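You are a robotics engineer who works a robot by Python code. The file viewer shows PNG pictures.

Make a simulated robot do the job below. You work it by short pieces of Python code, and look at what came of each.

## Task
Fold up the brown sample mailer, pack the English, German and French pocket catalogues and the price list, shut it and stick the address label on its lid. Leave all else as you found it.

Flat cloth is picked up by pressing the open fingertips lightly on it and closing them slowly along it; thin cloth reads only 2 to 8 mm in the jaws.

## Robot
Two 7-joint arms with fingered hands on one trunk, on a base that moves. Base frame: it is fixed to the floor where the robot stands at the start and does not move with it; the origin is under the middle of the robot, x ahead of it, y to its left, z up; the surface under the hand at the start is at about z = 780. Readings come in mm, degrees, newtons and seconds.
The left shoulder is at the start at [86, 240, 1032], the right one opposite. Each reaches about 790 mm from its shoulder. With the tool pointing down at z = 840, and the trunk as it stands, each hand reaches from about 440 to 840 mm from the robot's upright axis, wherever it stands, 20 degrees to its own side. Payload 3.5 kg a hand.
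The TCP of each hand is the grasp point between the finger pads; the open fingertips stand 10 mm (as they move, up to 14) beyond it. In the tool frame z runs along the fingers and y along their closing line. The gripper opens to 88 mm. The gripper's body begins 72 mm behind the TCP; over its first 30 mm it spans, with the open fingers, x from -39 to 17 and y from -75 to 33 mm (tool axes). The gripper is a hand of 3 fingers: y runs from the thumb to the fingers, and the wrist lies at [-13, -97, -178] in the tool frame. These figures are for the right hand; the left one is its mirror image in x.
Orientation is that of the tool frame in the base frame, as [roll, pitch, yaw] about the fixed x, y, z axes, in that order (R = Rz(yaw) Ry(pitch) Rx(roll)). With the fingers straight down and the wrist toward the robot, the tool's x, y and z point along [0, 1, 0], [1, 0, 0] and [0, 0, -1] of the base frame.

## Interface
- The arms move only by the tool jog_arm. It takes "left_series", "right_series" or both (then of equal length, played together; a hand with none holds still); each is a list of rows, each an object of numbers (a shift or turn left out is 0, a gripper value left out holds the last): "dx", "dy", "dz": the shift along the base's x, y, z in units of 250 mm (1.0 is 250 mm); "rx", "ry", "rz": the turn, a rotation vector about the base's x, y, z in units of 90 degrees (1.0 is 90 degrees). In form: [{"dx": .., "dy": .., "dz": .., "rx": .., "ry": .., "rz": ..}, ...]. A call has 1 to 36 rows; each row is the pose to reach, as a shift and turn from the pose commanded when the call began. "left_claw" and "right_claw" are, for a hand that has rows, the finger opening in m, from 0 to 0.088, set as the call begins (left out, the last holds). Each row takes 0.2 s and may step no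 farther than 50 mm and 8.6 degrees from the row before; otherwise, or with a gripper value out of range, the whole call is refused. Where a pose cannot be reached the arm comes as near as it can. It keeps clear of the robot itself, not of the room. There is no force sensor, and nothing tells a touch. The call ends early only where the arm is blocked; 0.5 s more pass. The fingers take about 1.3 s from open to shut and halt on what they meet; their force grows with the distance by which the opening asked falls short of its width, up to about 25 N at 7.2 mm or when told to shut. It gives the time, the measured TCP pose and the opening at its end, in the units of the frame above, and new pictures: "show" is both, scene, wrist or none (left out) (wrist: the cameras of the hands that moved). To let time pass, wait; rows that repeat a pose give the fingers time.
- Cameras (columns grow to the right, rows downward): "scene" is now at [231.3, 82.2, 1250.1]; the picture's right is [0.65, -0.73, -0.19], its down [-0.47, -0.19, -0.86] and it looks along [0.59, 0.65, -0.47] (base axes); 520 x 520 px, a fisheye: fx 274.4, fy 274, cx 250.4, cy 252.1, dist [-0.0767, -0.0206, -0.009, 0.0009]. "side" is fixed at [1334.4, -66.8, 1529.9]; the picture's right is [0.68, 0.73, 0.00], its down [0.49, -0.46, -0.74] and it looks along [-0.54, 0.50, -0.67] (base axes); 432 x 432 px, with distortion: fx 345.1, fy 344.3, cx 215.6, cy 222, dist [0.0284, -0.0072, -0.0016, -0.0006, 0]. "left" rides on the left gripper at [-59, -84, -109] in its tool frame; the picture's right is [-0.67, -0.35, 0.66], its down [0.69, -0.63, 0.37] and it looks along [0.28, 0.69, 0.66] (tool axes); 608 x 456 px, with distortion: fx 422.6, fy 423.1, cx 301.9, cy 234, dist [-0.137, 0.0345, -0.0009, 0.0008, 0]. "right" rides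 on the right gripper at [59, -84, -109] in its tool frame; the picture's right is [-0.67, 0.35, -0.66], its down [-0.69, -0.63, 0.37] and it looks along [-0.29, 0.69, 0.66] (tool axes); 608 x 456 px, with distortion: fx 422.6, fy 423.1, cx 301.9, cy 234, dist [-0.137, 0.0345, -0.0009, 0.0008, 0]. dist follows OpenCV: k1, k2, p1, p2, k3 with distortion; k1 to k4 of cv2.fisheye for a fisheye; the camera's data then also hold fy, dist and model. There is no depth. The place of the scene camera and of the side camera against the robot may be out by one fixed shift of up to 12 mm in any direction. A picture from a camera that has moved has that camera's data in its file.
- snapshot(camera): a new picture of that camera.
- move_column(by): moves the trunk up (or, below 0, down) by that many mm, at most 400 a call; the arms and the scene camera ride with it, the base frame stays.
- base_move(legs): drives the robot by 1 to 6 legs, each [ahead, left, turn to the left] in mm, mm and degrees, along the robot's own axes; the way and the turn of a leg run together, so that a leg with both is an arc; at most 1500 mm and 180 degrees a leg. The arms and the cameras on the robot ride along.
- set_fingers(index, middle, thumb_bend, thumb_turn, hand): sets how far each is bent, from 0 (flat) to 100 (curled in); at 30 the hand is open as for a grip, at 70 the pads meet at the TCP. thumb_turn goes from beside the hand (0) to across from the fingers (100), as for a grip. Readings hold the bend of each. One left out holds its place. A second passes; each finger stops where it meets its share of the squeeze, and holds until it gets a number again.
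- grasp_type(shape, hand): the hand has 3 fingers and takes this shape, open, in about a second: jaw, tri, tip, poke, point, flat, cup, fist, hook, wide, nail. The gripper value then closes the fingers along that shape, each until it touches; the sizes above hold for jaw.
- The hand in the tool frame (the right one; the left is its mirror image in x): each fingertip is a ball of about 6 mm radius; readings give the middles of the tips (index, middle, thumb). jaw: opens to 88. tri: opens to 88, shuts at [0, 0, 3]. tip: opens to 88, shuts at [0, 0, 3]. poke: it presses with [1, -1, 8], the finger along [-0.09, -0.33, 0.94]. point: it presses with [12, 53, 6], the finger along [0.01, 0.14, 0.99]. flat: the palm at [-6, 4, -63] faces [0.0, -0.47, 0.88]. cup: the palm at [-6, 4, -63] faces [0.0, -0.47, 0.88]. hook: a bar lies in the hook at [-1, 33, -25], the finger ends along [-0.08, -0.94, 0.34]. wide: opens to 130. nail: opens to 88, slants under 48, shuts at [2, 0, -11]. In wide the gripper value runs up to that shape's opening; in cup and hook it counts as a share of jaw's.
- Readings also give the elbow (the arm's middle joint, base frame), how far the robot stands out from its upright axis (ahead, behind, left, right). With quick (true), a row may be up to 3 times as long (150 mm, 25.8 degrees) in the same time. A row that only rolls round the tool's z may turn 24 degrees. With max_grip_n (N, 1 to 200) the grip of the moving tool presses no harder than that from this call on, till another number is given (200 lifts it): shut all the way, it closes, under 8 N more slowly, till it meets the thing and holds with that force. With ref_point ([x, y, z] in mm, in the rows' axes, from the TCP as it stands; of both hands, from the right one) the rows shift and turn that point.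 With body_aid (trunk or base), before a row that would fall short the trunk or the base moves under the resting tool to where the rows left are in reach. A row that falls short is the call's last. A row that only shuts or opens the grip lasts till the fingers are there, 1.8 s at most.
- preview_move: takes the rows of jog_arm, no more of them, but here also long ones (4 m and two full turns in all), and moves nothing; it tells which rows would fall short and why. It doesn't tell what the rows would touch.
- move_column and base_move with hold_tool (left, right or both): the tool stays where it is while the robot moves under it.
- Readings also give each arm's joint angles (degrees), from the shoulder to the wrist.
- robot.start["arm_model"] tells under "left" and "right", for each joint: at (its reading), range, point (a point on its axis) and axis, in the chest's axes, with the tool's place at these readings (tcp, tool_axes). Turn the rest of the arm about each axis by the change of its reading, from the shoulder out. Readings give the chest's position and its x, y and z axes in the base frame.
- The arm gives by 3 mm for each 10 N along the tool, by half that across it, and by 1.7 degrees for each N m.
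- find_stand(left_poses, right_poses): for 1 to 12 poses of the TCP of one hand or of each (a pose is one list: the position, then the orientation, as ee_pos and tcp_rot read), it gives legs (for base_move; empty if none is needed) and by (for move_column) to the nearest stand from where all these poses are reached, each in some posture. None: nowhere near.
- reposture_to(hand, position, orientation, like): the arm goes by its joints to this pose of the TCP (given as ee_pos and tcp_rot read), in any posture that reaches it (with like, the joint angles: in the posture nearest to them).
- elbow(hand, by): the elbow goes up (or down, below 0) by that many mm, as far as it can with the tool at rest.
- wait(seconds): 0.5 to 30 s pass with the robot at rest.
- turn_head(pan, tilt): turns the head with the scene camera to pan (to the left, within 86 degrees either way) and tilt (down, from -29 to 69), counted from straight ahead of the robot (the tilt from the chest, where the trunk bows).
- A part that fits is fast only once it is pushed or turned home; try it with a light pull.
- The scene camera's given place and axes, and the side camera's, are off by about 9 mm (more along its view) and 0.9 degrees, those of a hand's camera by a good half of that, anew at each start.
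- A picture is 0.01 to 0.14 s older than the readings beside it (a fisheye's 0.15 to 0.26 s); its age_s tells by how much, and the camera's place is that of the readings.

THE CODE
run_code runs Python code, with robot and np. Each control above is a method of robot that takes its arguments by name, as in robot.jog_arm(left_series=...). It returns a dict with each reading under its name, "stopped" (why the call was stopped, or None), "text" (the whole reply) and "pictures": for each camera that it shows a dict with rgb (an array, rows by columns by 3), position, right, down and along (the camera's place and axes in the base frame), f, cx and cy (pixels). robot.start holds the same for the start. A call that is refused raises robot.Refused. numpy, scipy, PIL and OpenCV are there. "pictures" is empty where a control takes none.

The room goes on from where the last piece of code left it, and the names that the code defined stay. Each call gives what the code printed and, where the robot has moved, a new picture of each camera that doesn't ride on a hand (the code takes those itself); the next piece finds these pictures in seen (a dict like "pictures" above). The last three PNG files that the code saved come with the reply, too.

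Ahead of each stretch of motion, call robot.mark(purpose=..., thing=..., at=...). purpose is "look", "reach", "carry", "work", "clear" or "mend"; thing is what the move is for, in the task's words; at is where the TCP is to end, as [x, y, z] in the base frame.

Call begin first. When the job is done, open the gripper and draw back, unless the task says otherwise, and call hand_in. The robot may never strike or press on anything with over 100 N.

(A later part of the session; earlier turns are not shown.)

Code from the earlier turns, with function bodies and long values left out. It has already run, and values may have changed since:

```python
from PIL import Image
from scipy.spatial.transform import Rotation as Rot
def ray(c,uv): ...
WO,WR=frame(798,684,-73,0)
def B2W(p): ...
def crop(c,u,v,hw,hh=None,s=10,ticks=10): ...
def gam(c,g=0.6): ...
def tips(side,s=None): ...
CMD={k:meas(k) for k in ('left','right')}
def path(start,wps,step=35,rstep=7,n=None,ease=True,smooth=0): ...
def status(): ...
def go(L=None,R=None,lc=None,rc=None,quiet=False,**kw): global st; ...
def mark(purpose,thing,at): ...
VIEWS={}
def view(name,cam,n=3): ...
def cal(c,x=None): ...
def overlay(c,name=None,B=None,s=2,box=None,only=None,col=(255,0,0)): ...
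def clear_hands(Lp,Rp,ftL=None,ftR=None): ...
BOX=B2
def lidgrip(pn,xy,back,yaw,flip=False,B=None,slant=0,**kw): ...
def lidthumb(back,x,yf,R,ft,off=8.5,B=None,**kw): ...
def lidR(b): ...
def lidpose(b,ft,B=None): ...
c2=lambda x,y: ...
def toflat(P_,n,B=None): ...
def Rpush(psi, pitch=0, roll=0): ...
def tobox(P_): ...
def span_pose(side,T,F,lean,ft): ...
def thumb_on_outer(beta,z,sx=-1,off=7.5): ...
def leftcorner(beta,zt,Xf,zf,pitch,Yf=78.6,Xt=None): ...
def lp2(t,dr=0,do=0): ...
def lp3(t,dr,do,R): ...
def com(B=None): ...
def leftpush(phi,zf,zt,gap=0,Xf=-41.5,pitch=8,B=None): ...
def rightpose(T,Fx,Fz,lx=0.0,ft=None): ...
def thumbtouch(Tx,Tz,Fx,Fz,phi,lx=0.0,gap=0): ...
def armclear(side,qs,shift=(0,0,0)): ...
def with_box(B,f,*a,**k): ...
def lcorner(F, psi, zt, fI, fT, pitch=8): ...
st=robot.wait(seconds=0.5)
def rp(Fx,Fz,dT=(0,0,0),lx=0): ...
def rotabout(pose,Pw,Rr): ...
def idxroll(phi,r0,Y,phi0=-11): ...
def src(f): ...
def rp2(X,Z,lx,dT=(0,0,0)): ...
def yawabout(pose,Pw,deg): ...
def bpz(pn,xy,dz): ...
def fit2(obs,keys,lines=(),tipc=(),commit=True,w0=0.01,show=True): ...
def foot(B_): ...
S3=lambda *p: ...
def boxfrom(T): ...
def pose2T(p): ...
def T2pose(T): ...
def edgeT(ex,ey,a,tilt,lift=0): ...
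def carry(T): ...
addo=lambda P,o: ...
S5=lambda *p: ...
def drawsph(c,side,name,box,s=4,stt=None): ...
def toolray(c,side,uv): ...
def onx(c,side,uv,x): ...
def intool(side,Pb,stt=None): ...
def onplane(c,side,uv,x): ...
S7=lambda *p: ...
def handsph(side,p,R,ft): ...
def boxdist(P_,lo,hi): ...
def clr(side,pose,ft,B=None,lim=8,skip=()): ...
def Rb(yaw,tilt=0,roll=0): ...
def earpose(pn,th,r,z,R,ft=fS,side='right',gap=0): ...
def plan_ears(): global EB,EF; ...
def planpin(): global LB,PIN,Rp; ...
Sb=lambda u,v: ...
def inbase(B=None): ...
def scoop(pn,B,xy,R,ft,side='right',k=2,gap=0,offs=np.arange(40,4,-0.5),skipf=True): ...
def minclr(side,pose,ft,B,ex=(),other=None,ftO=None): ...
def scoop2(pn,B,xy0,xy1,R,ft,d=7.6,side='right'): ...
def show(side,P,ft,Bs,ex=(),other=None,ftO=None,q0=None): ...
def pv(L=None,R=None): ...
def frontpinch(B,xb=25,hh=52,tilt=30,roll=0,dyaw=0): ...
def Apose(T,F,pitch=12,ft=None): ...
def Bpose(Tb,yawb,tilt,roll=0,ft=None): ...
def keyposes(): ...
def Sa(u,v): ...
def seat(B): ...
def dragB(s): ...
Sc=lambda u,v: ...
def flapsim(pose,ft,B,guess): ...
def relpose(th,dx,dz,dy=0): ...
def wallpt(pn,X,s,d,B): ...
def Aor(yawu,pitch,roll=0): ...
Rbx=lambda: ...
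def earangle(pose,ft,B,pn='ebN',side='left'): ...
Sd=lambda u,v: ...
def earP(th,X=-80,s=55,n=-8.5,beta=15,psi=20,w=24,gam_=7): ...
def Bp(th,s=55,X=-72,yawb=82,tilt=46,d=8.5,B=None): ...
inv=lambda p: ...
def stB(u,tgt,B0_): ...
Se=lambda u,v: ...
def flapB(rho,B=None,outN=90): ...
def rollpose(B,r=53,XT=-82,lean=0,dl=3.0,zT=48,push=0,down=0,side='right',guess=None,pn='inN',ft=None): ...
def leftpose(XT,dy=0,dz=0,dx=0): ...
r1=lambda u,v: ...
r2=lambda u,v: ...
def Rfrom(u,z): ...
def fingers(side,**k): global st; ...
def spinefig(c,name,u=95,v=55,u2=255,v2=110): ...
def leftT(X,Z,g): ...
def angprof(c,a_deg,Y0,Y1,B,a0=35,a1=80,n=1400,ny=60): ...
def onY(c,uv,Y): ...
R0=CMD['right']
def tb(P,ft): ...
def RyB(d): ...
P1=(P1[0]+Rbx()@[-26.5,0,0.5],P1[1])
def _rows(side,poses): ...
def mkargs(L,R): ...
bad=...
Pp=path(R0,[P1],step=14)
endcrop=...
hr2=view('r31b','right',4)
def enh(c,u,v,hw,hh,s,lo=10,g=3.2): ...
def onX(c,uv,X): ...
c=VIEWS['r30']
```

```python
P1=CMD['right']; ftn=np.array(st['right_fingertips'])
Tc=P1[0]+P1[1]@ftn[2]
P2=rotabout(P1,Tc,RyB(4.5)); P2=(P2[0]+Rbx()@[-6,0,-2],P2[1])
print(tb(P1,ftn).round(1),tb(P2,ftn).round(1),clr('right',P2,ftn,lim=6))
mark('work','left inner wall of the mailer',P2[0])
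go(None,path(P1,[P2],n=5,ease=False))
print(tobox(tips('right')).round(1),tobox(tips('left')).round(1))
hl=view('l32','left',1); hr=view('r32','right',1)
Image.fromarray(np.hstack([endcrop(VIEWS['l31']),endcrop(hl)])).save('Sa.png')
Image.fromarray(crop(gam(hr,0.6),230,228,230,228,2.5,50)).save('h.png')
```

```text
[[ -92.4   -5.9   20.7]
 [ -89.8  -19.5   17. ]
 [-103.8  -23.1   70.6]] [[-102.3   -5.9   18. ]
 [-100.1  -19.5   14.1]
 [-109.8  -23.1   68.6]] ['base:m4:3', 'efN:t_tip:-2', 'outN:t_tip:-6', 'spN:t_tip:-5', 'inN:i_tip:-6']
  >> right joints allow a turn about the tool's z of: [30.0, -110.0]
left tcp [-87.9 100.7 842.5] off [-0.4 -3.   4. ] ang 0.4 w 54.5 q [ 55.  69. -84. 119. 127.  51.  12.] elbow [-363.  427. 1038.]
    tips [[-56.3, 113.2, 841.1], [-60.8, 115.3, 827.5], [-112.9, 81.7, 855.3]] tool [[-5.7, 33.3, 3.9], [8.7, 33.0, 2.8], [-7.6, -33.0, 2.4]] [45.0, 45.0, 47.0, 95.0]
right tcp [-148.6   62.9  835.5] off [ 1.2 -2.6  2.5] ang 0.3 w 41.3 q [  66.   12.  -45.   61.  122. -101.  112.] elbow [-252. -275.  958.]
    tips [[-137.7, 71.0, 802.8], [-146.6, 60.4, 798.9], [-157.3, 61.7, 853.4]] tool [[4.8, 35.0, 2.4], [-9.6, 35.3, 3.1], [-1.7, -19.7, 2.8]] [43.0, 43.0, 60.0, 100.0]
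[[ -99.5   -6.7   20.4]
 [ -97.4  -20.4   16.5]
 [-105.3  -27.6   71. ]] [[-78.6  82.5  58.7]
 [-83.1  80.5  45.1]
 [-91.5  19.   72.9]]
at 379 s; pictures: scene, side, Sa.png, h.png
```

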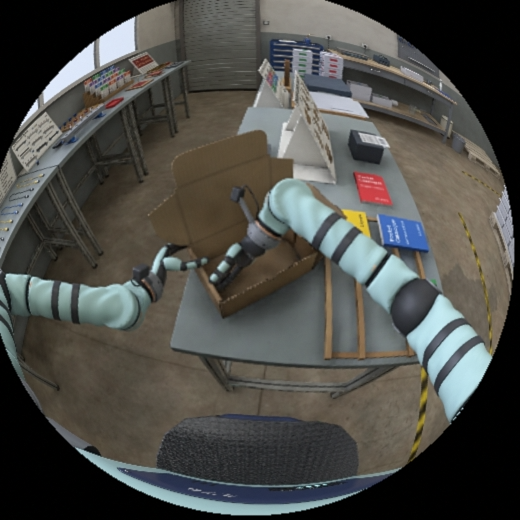

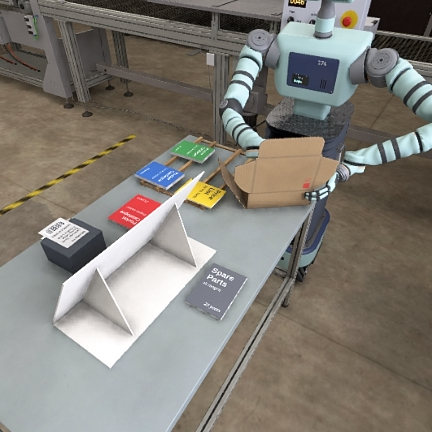

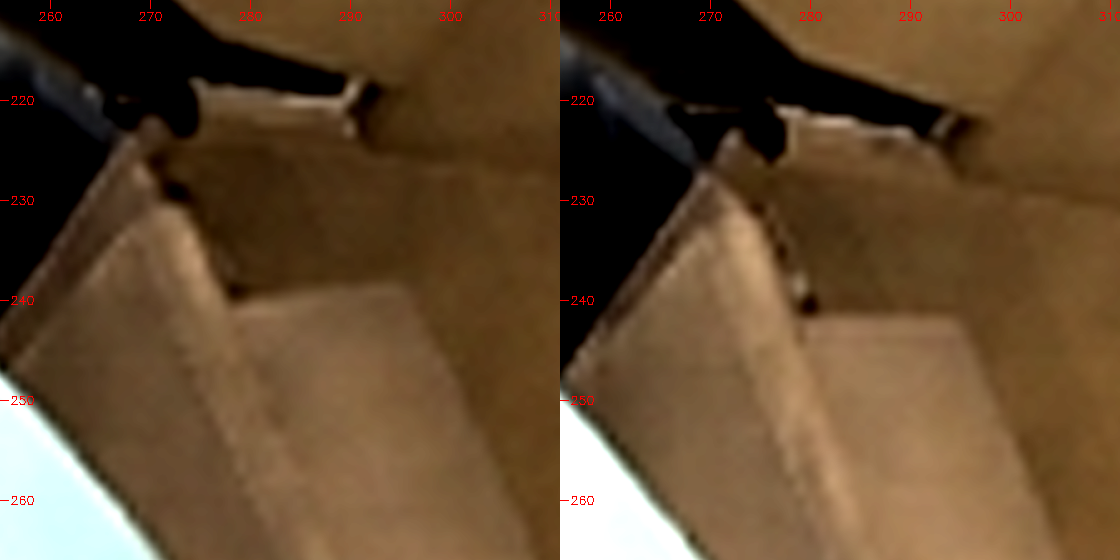

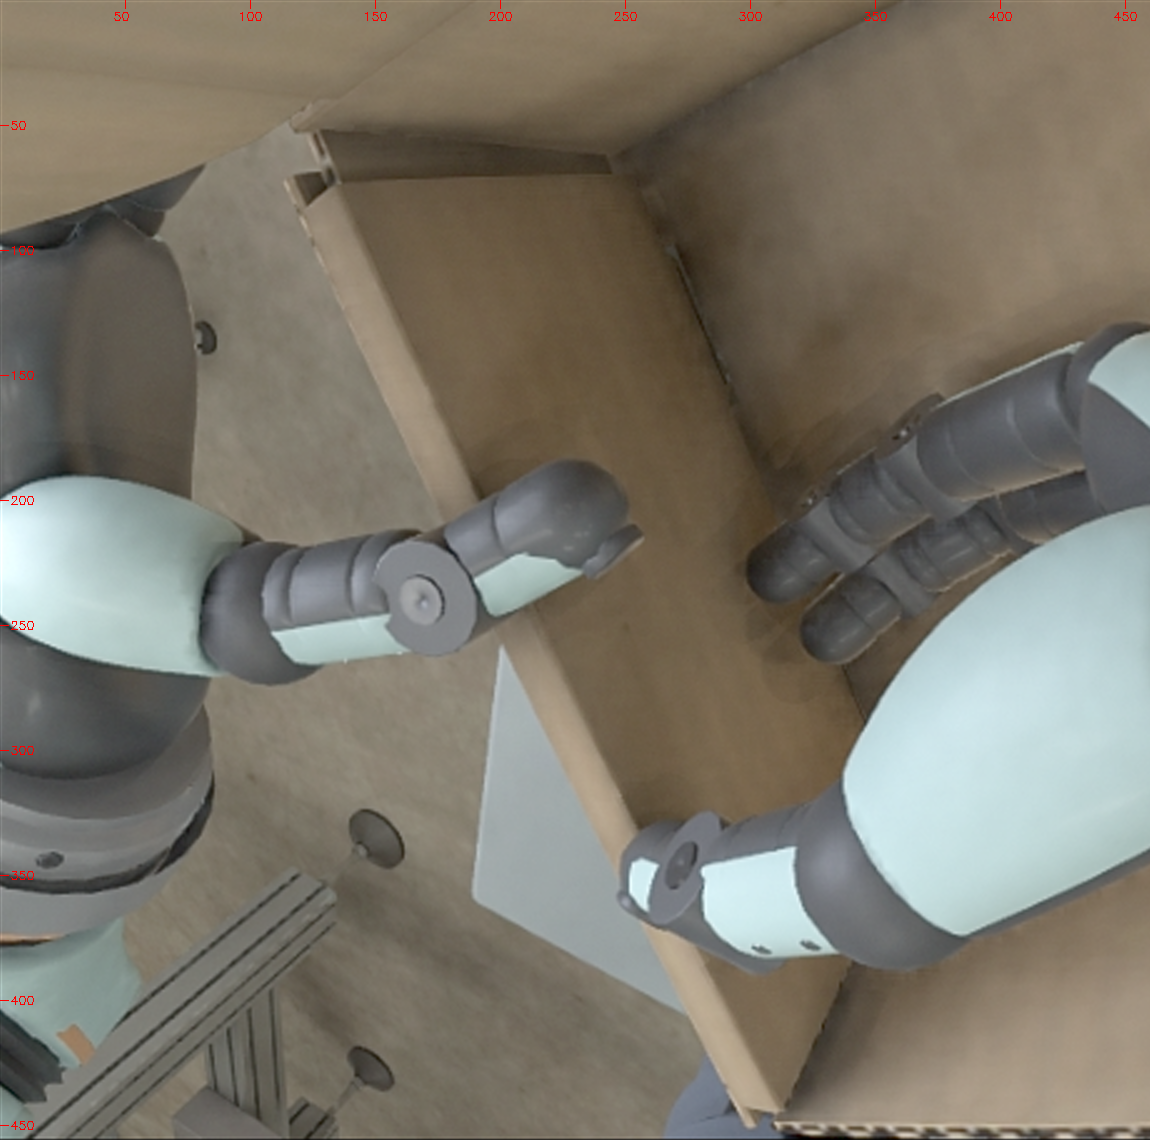

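```python
for uv in [(279.5,241.7),(285,241.6),(290,241.7),(294.5,241.9)]: print(uv,onY(hl,uv,64).round(2))
sc=view('s32','scene',3); sd=view('d32','side',3); hr2=view('r32b','right',3)
Image.fromarray(np.hstack([enh(VIEWS['r31b'],268,117,28,52,9),enh(hr2,278,120,28,52,9)])).save('h.png')
overlay(gam(sc,0.8),'Sa.png',None,5,(120,122,350,322))
overlay(gam(sd,0.8),'Sb.png',None,6,(175,130,355,270));
```

```text
(279.5, 241.7) [-111.6   64.    69.8]
(285, 241.6) [-109.4   64.    70.1]
(290, 241.7) [-107.4   64.    70.2]
(294.5, 241.9) [-105.4   64.    70.3]
at 379 s; pictures: h.png, Sa.png, Sb.png
```

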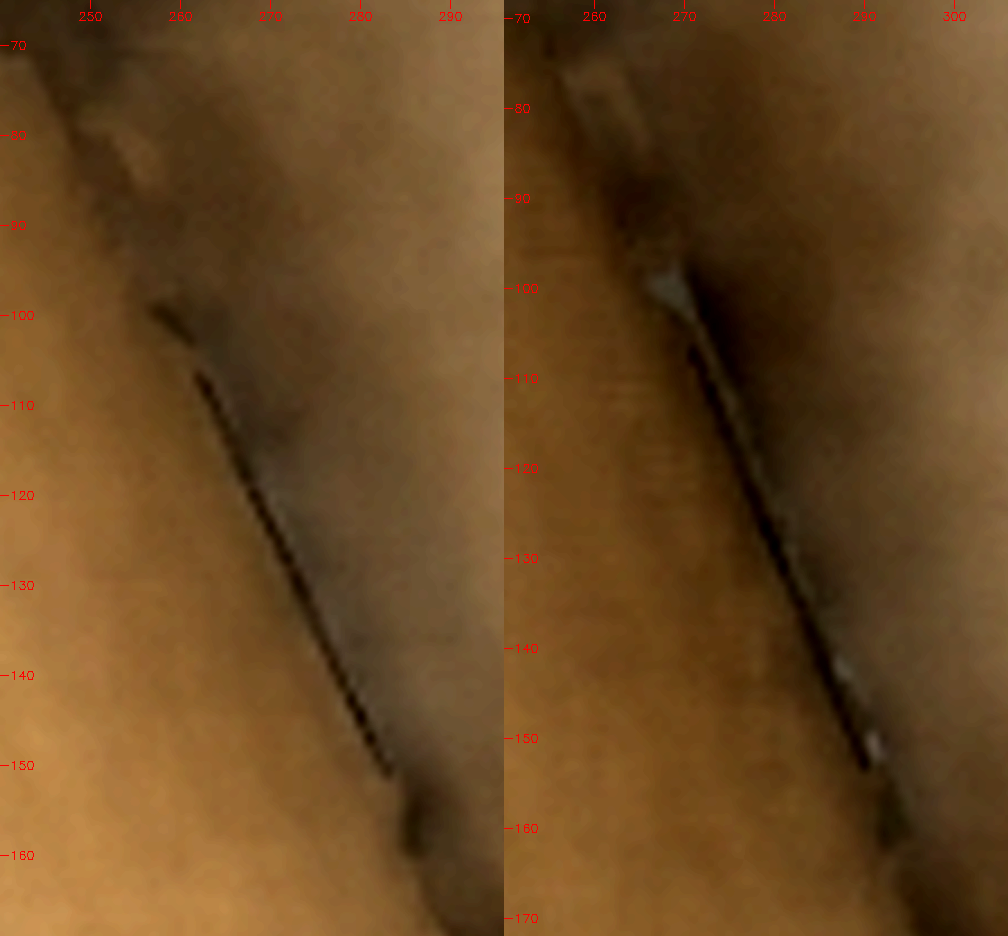

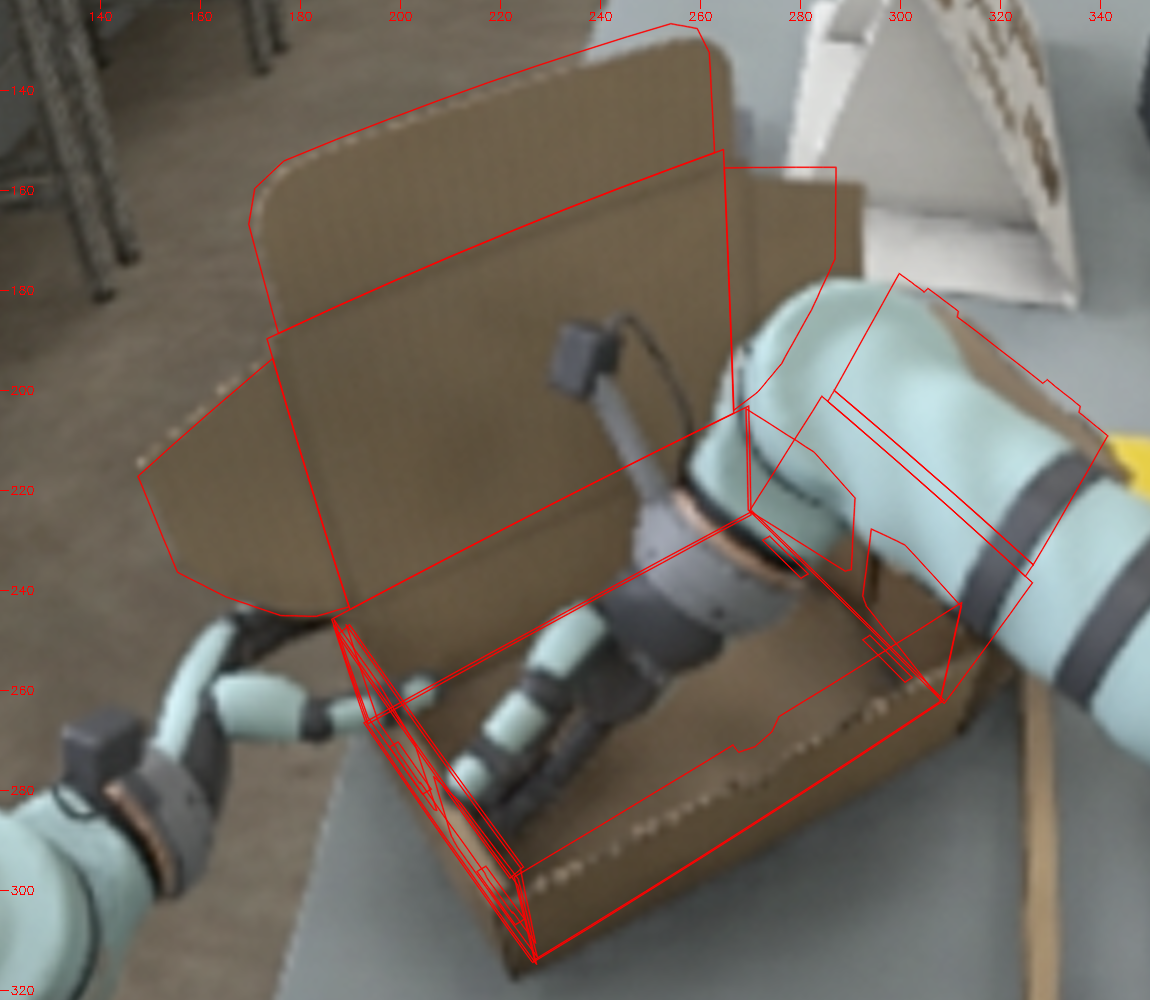

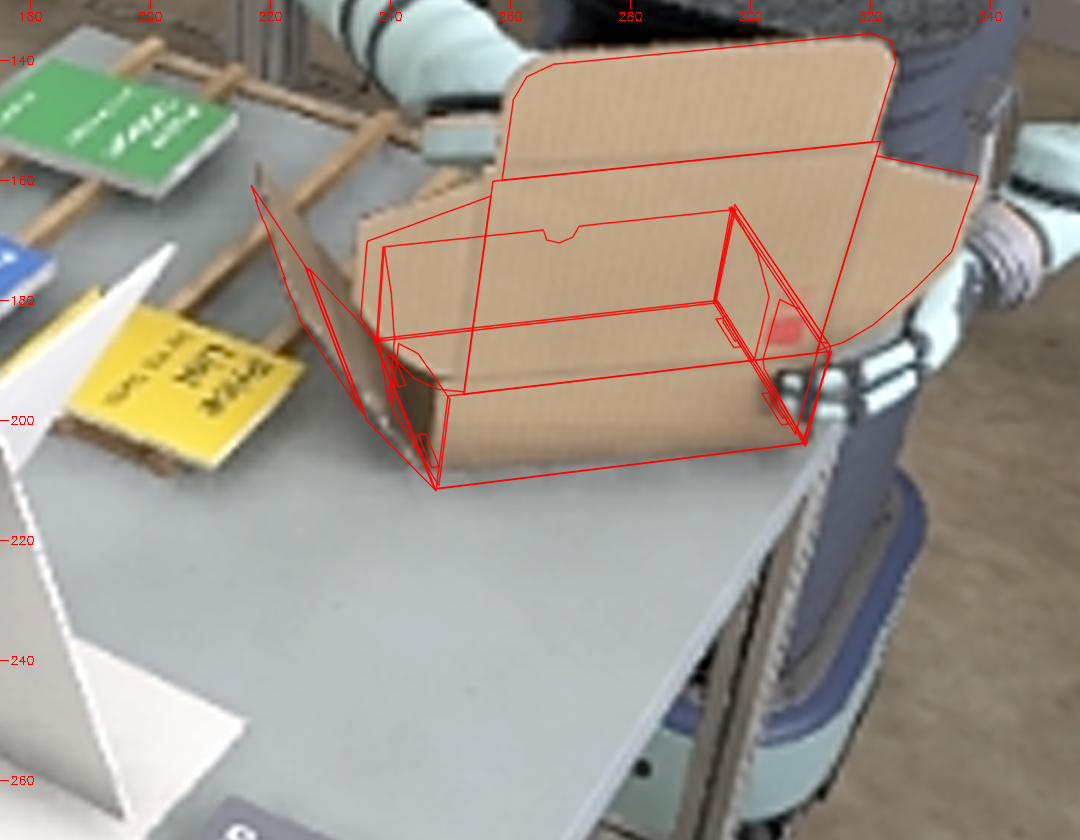

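```python
Image.fromarray(crop(gam(hl,0.7),400,300,208,156,3,20)).save('h.png')
Image.fromarray(crop(gam(sc,0.7),268,280,60,45,10,10)).save('Sa.png')
Image.fromarray(crop(gam(sd,0.9),275,185,70,45,8,10)).save('Sb.png')
```

```text
at 379 s; pictures: h.png, Sa.png, Sb.png
```

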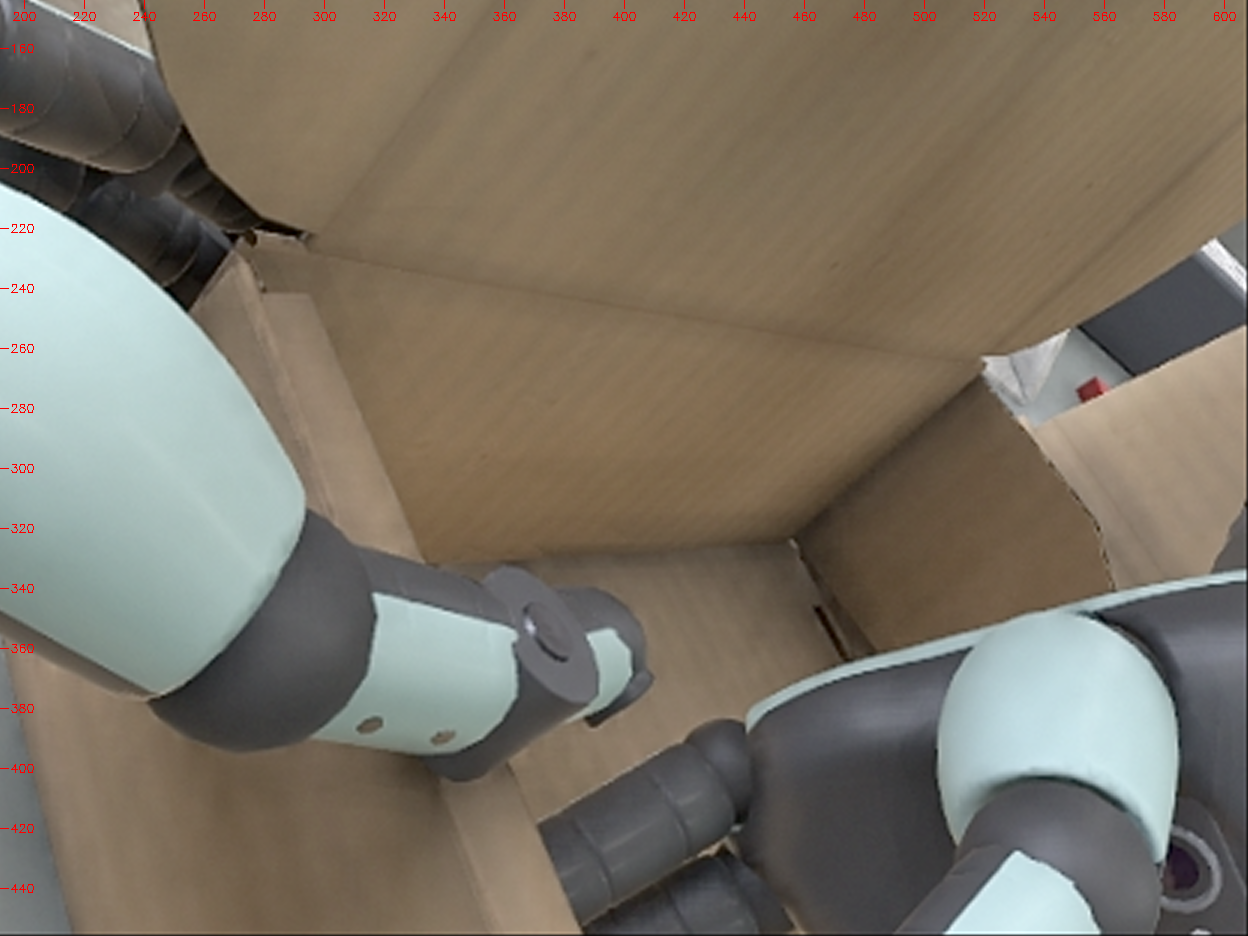

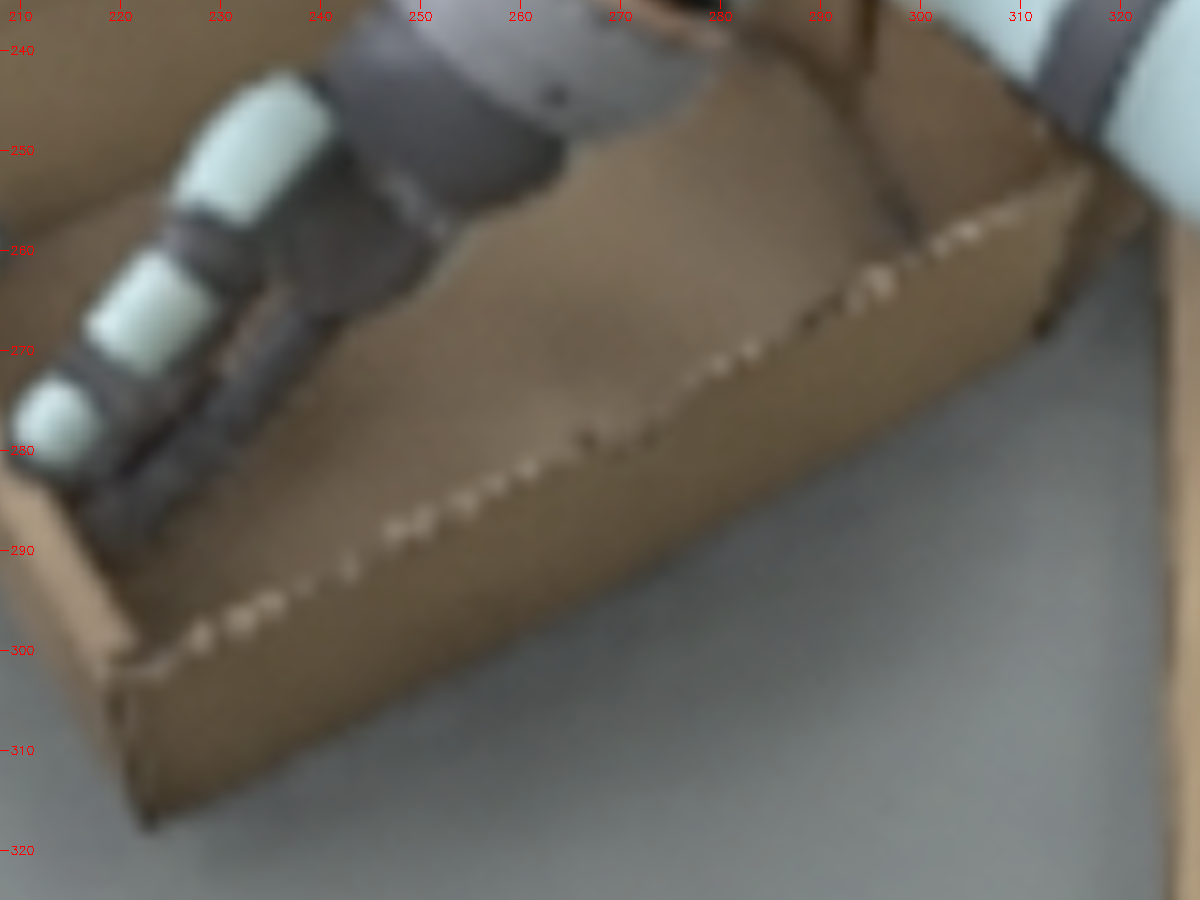

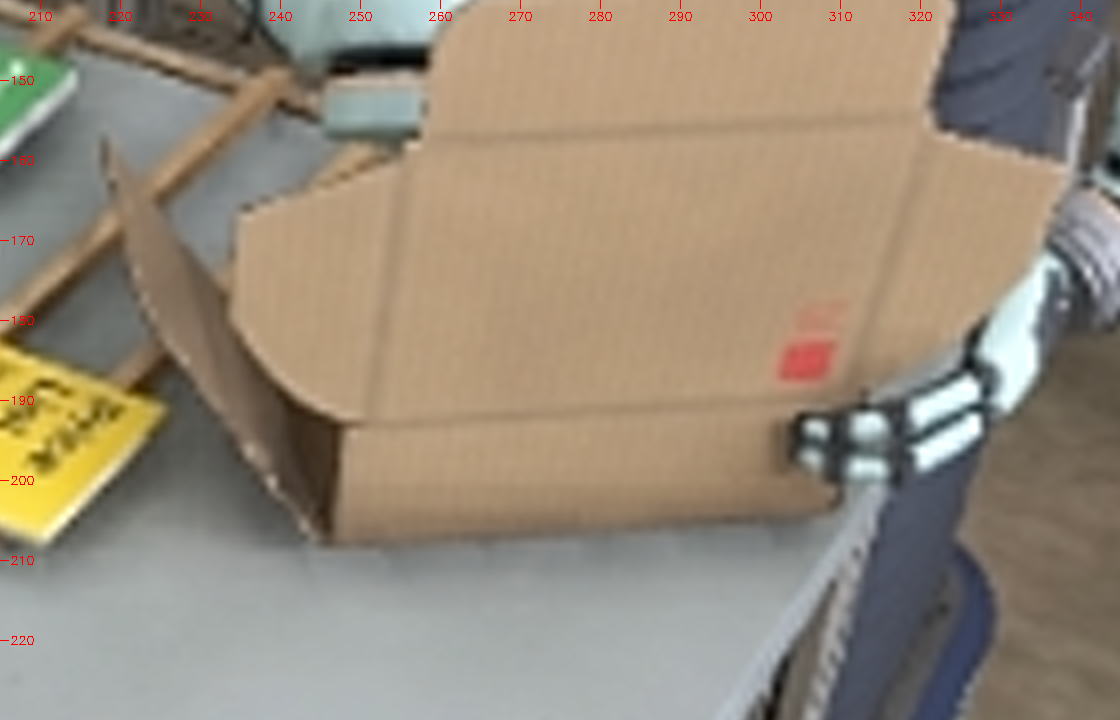

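```python
obs=[(hr2,('base',(-102.3,53),0),(269,97.5)),(hr2,('base',(-102.3,23),0),(294.5,161.5)),
     (sc,('front',(108.2,-140.5),-1),(316.8,252)),(sc,('front',(-108.2,-140.5),-1),(220.5,302.5)),
     (sc,('base',(-111,-73),-3),(222.8,317.8)),(sc,('base',(110,-73),-3),(312.3,268.5)),
     (sd,('base',(110,73),-3),(246.2,208)),(sd,('back',(108.2,141.3),-2.7),(248,193)),
     (sc,('lid',(99.5,280.8),0),(269.5,156)),(sc,('lid',(-99.5,280.8),0),(175.5,188.5)),
     (hl,('back',(108.2,141.3),0),(519.5,263.5)),(hl,('base',(108.2,70),0),(456,324)),(hl,('lid',(-99.5,141.3),0),(295,227))]
lines=[(hr2,('base',(-100,70),(100,70),0),(250,60)),(hr2,('base',(-100,70),(100,70),0),(355,1))]
B=fit2(obs,['x','y','a','front','back','lid','pitch','dz'],lines,commit=False)
B=fit2(obs,['x','y','a','front','back','lid'],lines,commit=True)
for uv in [(279.5,241.7),(285,241.6),(290,241.7),(294.5,241.9)]: print(uv,onY(hl,uv,67.5).round(2))
# reference: back crease
for uv in [(310,230.7),(400,245.5),(480,258.5)]: print(uv,onY(hl,uv,75.5).round(2))
print(tobox(tips('right')).round(1),tobox(tips('left')).round(1))
```

```text
{'x': -76.5, 'y': -2.5, 'a': -53.0, 'front': 87.3, 'back': 85.8, 'lid': -1.7, 'pitch': -0.1, 'dz': -0.4} resid [[-0.6, -1.2], [0.6, -1.2], [-1.0, -0.4], [0.5, 0.8], [0.6, 1.1], [-1.8, 1.5], [-0.3, 2.1], [0.3, 1.1], [-0.6, -0.7], [-1.0, 2.0], [2.6, 0.7], [-2.7, -1.5], [0.6, -1.7]] [-0.6, -2.7]
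{'x': -76.5, 'y': -2.5, 'a': -52.7, 'front': 86.6, 'back': 86.2, 'lid': -1.2} resid [[-3.4, 0.7], [-1.5, 1.2], [-0.5, -1.0], [0.9, 0.6], [0.7, 0.8], [-1.7, 0.8], [-0.1, 1.7], [0.4, 0.5], [0.1, -1.2], [-0.8, 1.7], [5.1, -1.1], [-1.1, -3.5], [5.2, -4.3]] [-0.5, -2.0]
(279.5, 241.7) [-109.6   67.5   67.8]
(285, 241.6) [-107.5   67.5   68.2]
(290, 241.7) [-105.6   67.5   68.5]
(294.5, 241.9) [-103.8   67.5   68.7]
(310, 230.7) [-91.7  75.5  67.2]
(400, 245.5) [-35.7  75.5  67.1]
(480, 258.5) [45.5 75.5 67.1]
[[ -95.5   -4.2   20.4]
 [ -92.5  -17.8   16.5]
 [-100.1  -25.4   71. ]] [[-79.8  86.1  58.7]
 [-84.3  83.8  45.1]
 [-89.   21.9  72.9]]
at 379 s; pictures: none, as the robot has not moved
```

```python
BOX.update(dz=0.0,pitch=0,x=-76.5,y=-2.5,a=-53.0,front=87.3,back=85.8,lid=-1.7,spN=81,inN=99)
P2=CMD['right']; L2=CMD['left']
P3=(P2[0]+Rbx()@[-1,0,-5.5],P2[1]); L3=(L2[0]+Rbx()@[0,-2,-4.5],L2[1])
mark('work','top of the left inner wall of the mailer',P3[0])
go(path(L2,[L3],n=4,ease=False),path(P2,[P3],n=4,ease=False))
print(tobox(tips('right')).round(1),tobox(tips('left')).round(1))
hl=view('l33','left',1); hr=view('r33','right',1)
Image.fromarray(np.hstack([endcrop(VIEWS['l32']),endcrop(hl)])).save('Sa.png')
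Image.fromarray(crop(gam(hr,0.6),230,228,230,228,2.5,50)).save('h.png')
```

```text
>> left joints allow a turn about the tool's z of: [280.0, -130.0]
  >> right joints allow a turn about the tool's z of: [30.0, -110.0]
left tcp [-88.6 100.4 841.2] off [ 0.5 -2.1  7.2] ang 1.4 w 57.7 q [ 55.  69. -84. 118. 128.  50.  13.] elbow [-366.  424. 1038.]
    tips [[-55.9, 112.9, 837.9], [-61.4, 115.6, 825.8], [-115.7, 79.6, 852.1]] tool [[-4.8, 34.5, 4.7], [8.6, 33.6, 2.4], [-4.8, -35.4, 3.4]] [44.0, 44.0, 43.0, 96.0]
right tcp [-148.5   61.9  834.2] off [ 1.9 -4.3  6.7] ang 0.3 w 42.2 q [  66.   12.  -45.   61.  122. -101.  112.] elbow [-253. -271.  960.]
    tips [[-137.4, 70.0, 801.6], [-146.5, 59.0, 800.5], [-158.5, 61.8, 853.3]] tool [[4.8, 35.0, 2.4], [-9.3, 32.5, 2.5], [-1.3, -21.1, 4.2]] [43.0, 45.0, 60.0, 100.0]
[[ -94.6   -5.    19.2]
 [ -91.3  -18.8   18.1]
 [-100.7  -26.8   70.9]] [[-79.8  85.9  55.5]
 [-85.3  83.1  43.4]
 [-89.2  18.1  69.7]]
at 380 s; pictures: scene, side, Sa.png, h.png
```

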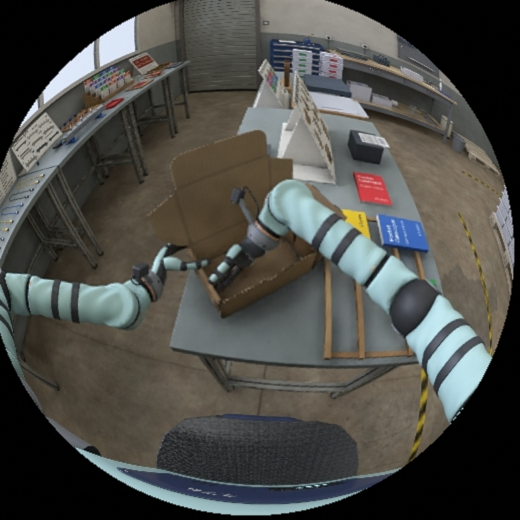

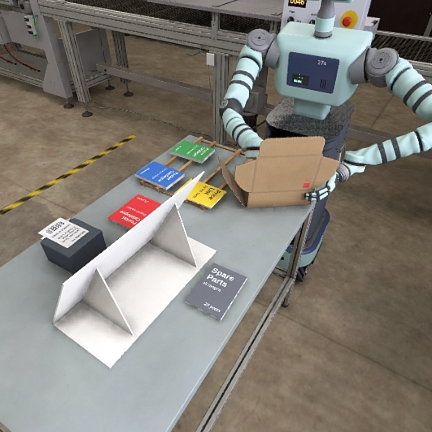

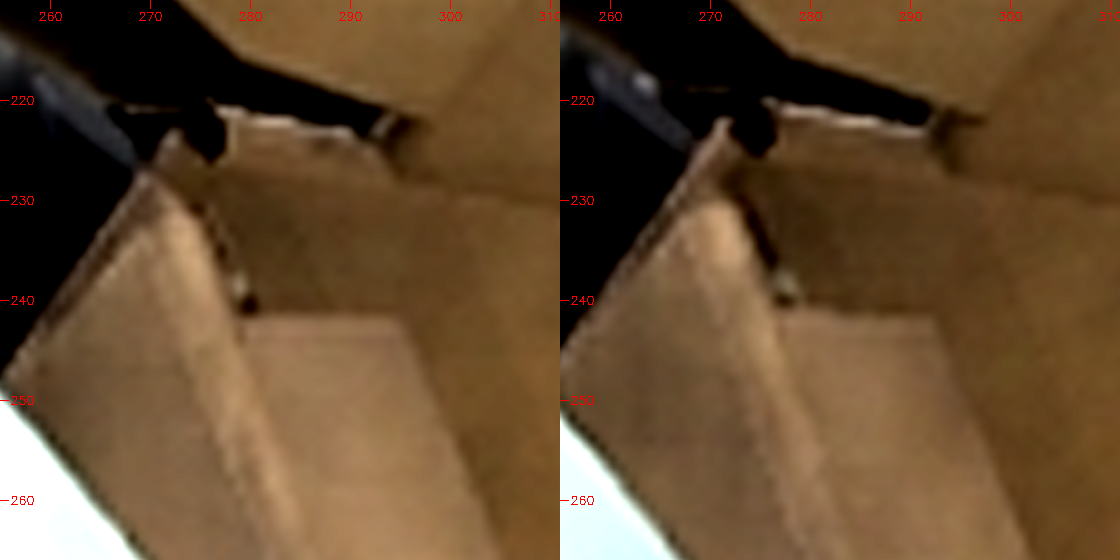

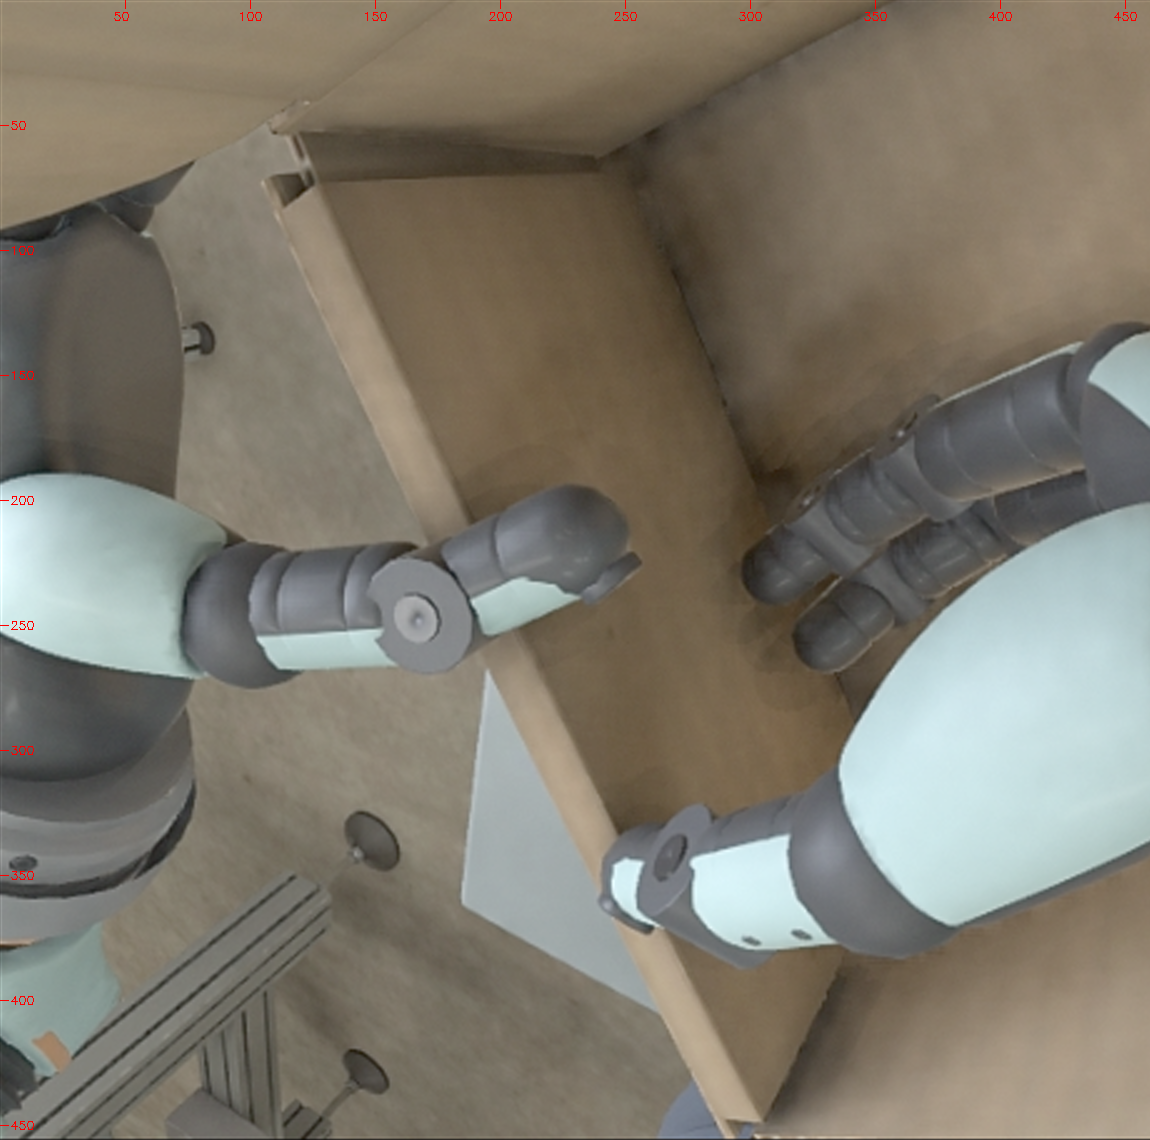

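```python
P3=CMD['right']; L3=CMD['left']
P4a=(P3[0]+Rbx()@[2,0,7],P3[1]); P4=(P3[0]+Rbx()@[9,0,19],P3[1])
L4a=(L3[0]+Rbx()@[0,2,6],L3[1]); L4=(L3[0]+Rbx()@[-4,8,26],L3[1])
mark('clear','left inner wall of the mailer',P4[0])
go(path(L3,[L4a],n=2,ease=False)+path(L4a,[L4],n=3,ease=False),path(P3,[P4a],n=2,ease=False)+path(P4a,[P4],n=3,ease=False))
print(tobox(tips('right')).round(1),tobox(tips('left')).round(1))
hl=view('l34','left',1); hr=view('r34','right',1)
Image.fromarray(crop(gam(hl,0.7),400,300,208,156,3,20)).save('Sa.png')
Image.fromarray(crop(gam(hr,0.6),230,228,230,228,2.5,50)).save('h.png')
```

```text
>> left joints allow a turn about the tool's z of: [280.0, -30.0]
  >> right joints allow a turn about the tool's z of: [40.0, -110.0]
left tcp [-85.6 108.9 861. ] off [-0.5 -1.6  1. ] ang 0.2 w 56.3 q [ 56.  72. -84. 121. 129.  50.  12.] elbow [-367.  437. 1055.]
    tips [[-52.9, 121.4, 858.6], [-58.1, 124.3, 846.3], [-114.1, 90.0, 866.5]] tool [[-4.8, 34.5, 4.7], [8.6, 33.6, 2.4], [0.2, -34.6, 2.1]] [44.0, 44.0, 45.0, 99.0]
right tcp [-146.7   58.5  846.9] off [-1.7 -0.5  0.4] ang 0.2 w 37.1 q [  67.   13.  -45.   63.  124. -102.  114.] elbow [-248. -283.  962.]
    tips [[-135.8, 66.7, 814.2], [-144.2, 56.4, 811.0], [-152.6, 59.8, 862.3]] tool [[4.8, 35.0, 2.4], [-8.9, 34.8, 2.8], [1.2, -16.3, 2.6]] [43.0, 43.0, 59.0, 100.0]
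[[-90.9  -5.7  31.8]
 [-87.8 -18.7  28.6]
 [-95.5 -23.3  79.9]] [[-84.8  93.5  76.2]
 [-90.2  91.   63.9]
 [-96.5  25.6  84.1]]
at 382 s; pictures: scene, side, Sa.png, h.png
```

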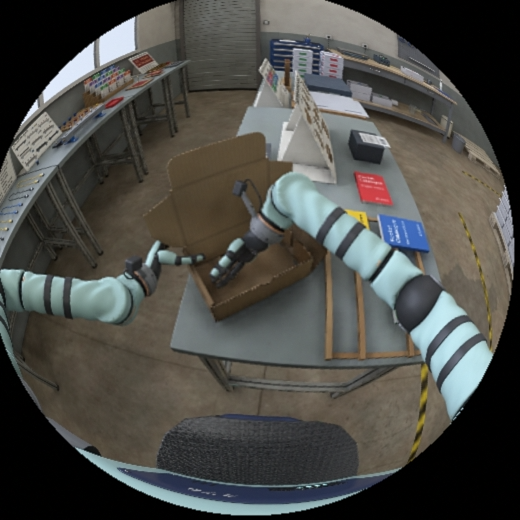

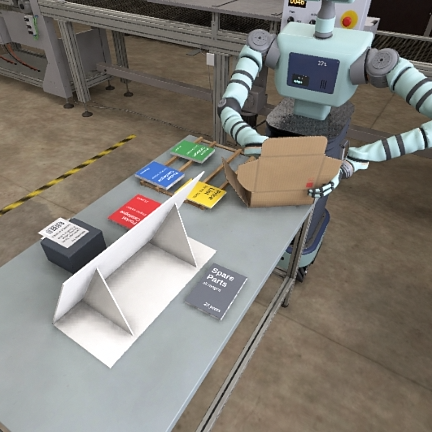

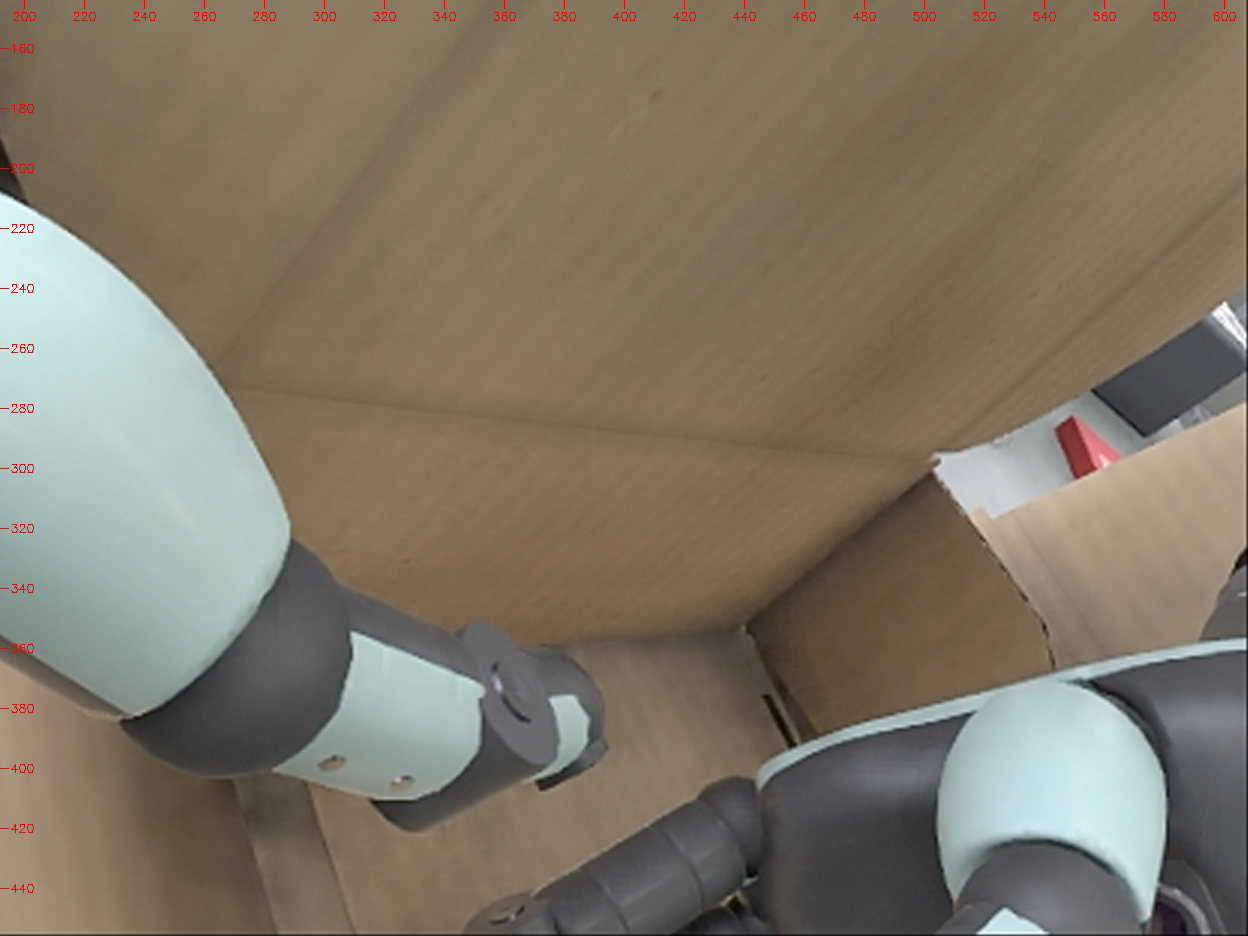

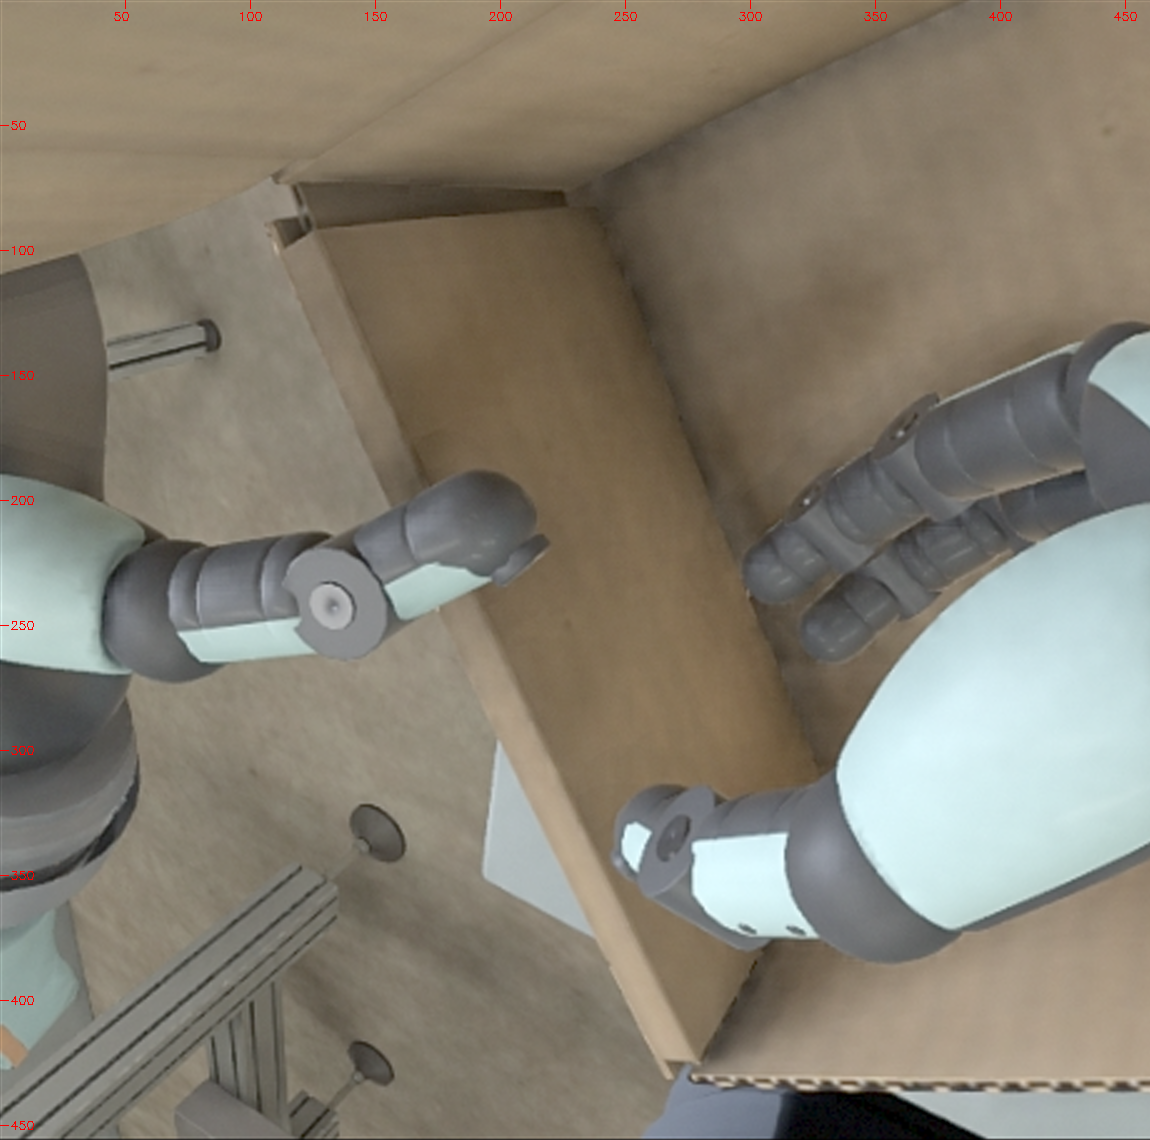

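```python
sc=view('s34','scene',3); sd=view('d34','side',3)
BOX.update(spN=90,inN=90,outN=90)
overlay(gam(sc,0.7),'Sa.png',None,6,(140,122,350,322))
Image.fromarray(crop(gam(sd,0.9),275,175,70,45,8,10)).save('Sb.png')
Image.fromarray(crop(gam(sc,0.7),268,280,60,45,10,10)).save('h.png')
```

```text
at 382 s; pictures: Sa.png, Sb.png, h.png
```

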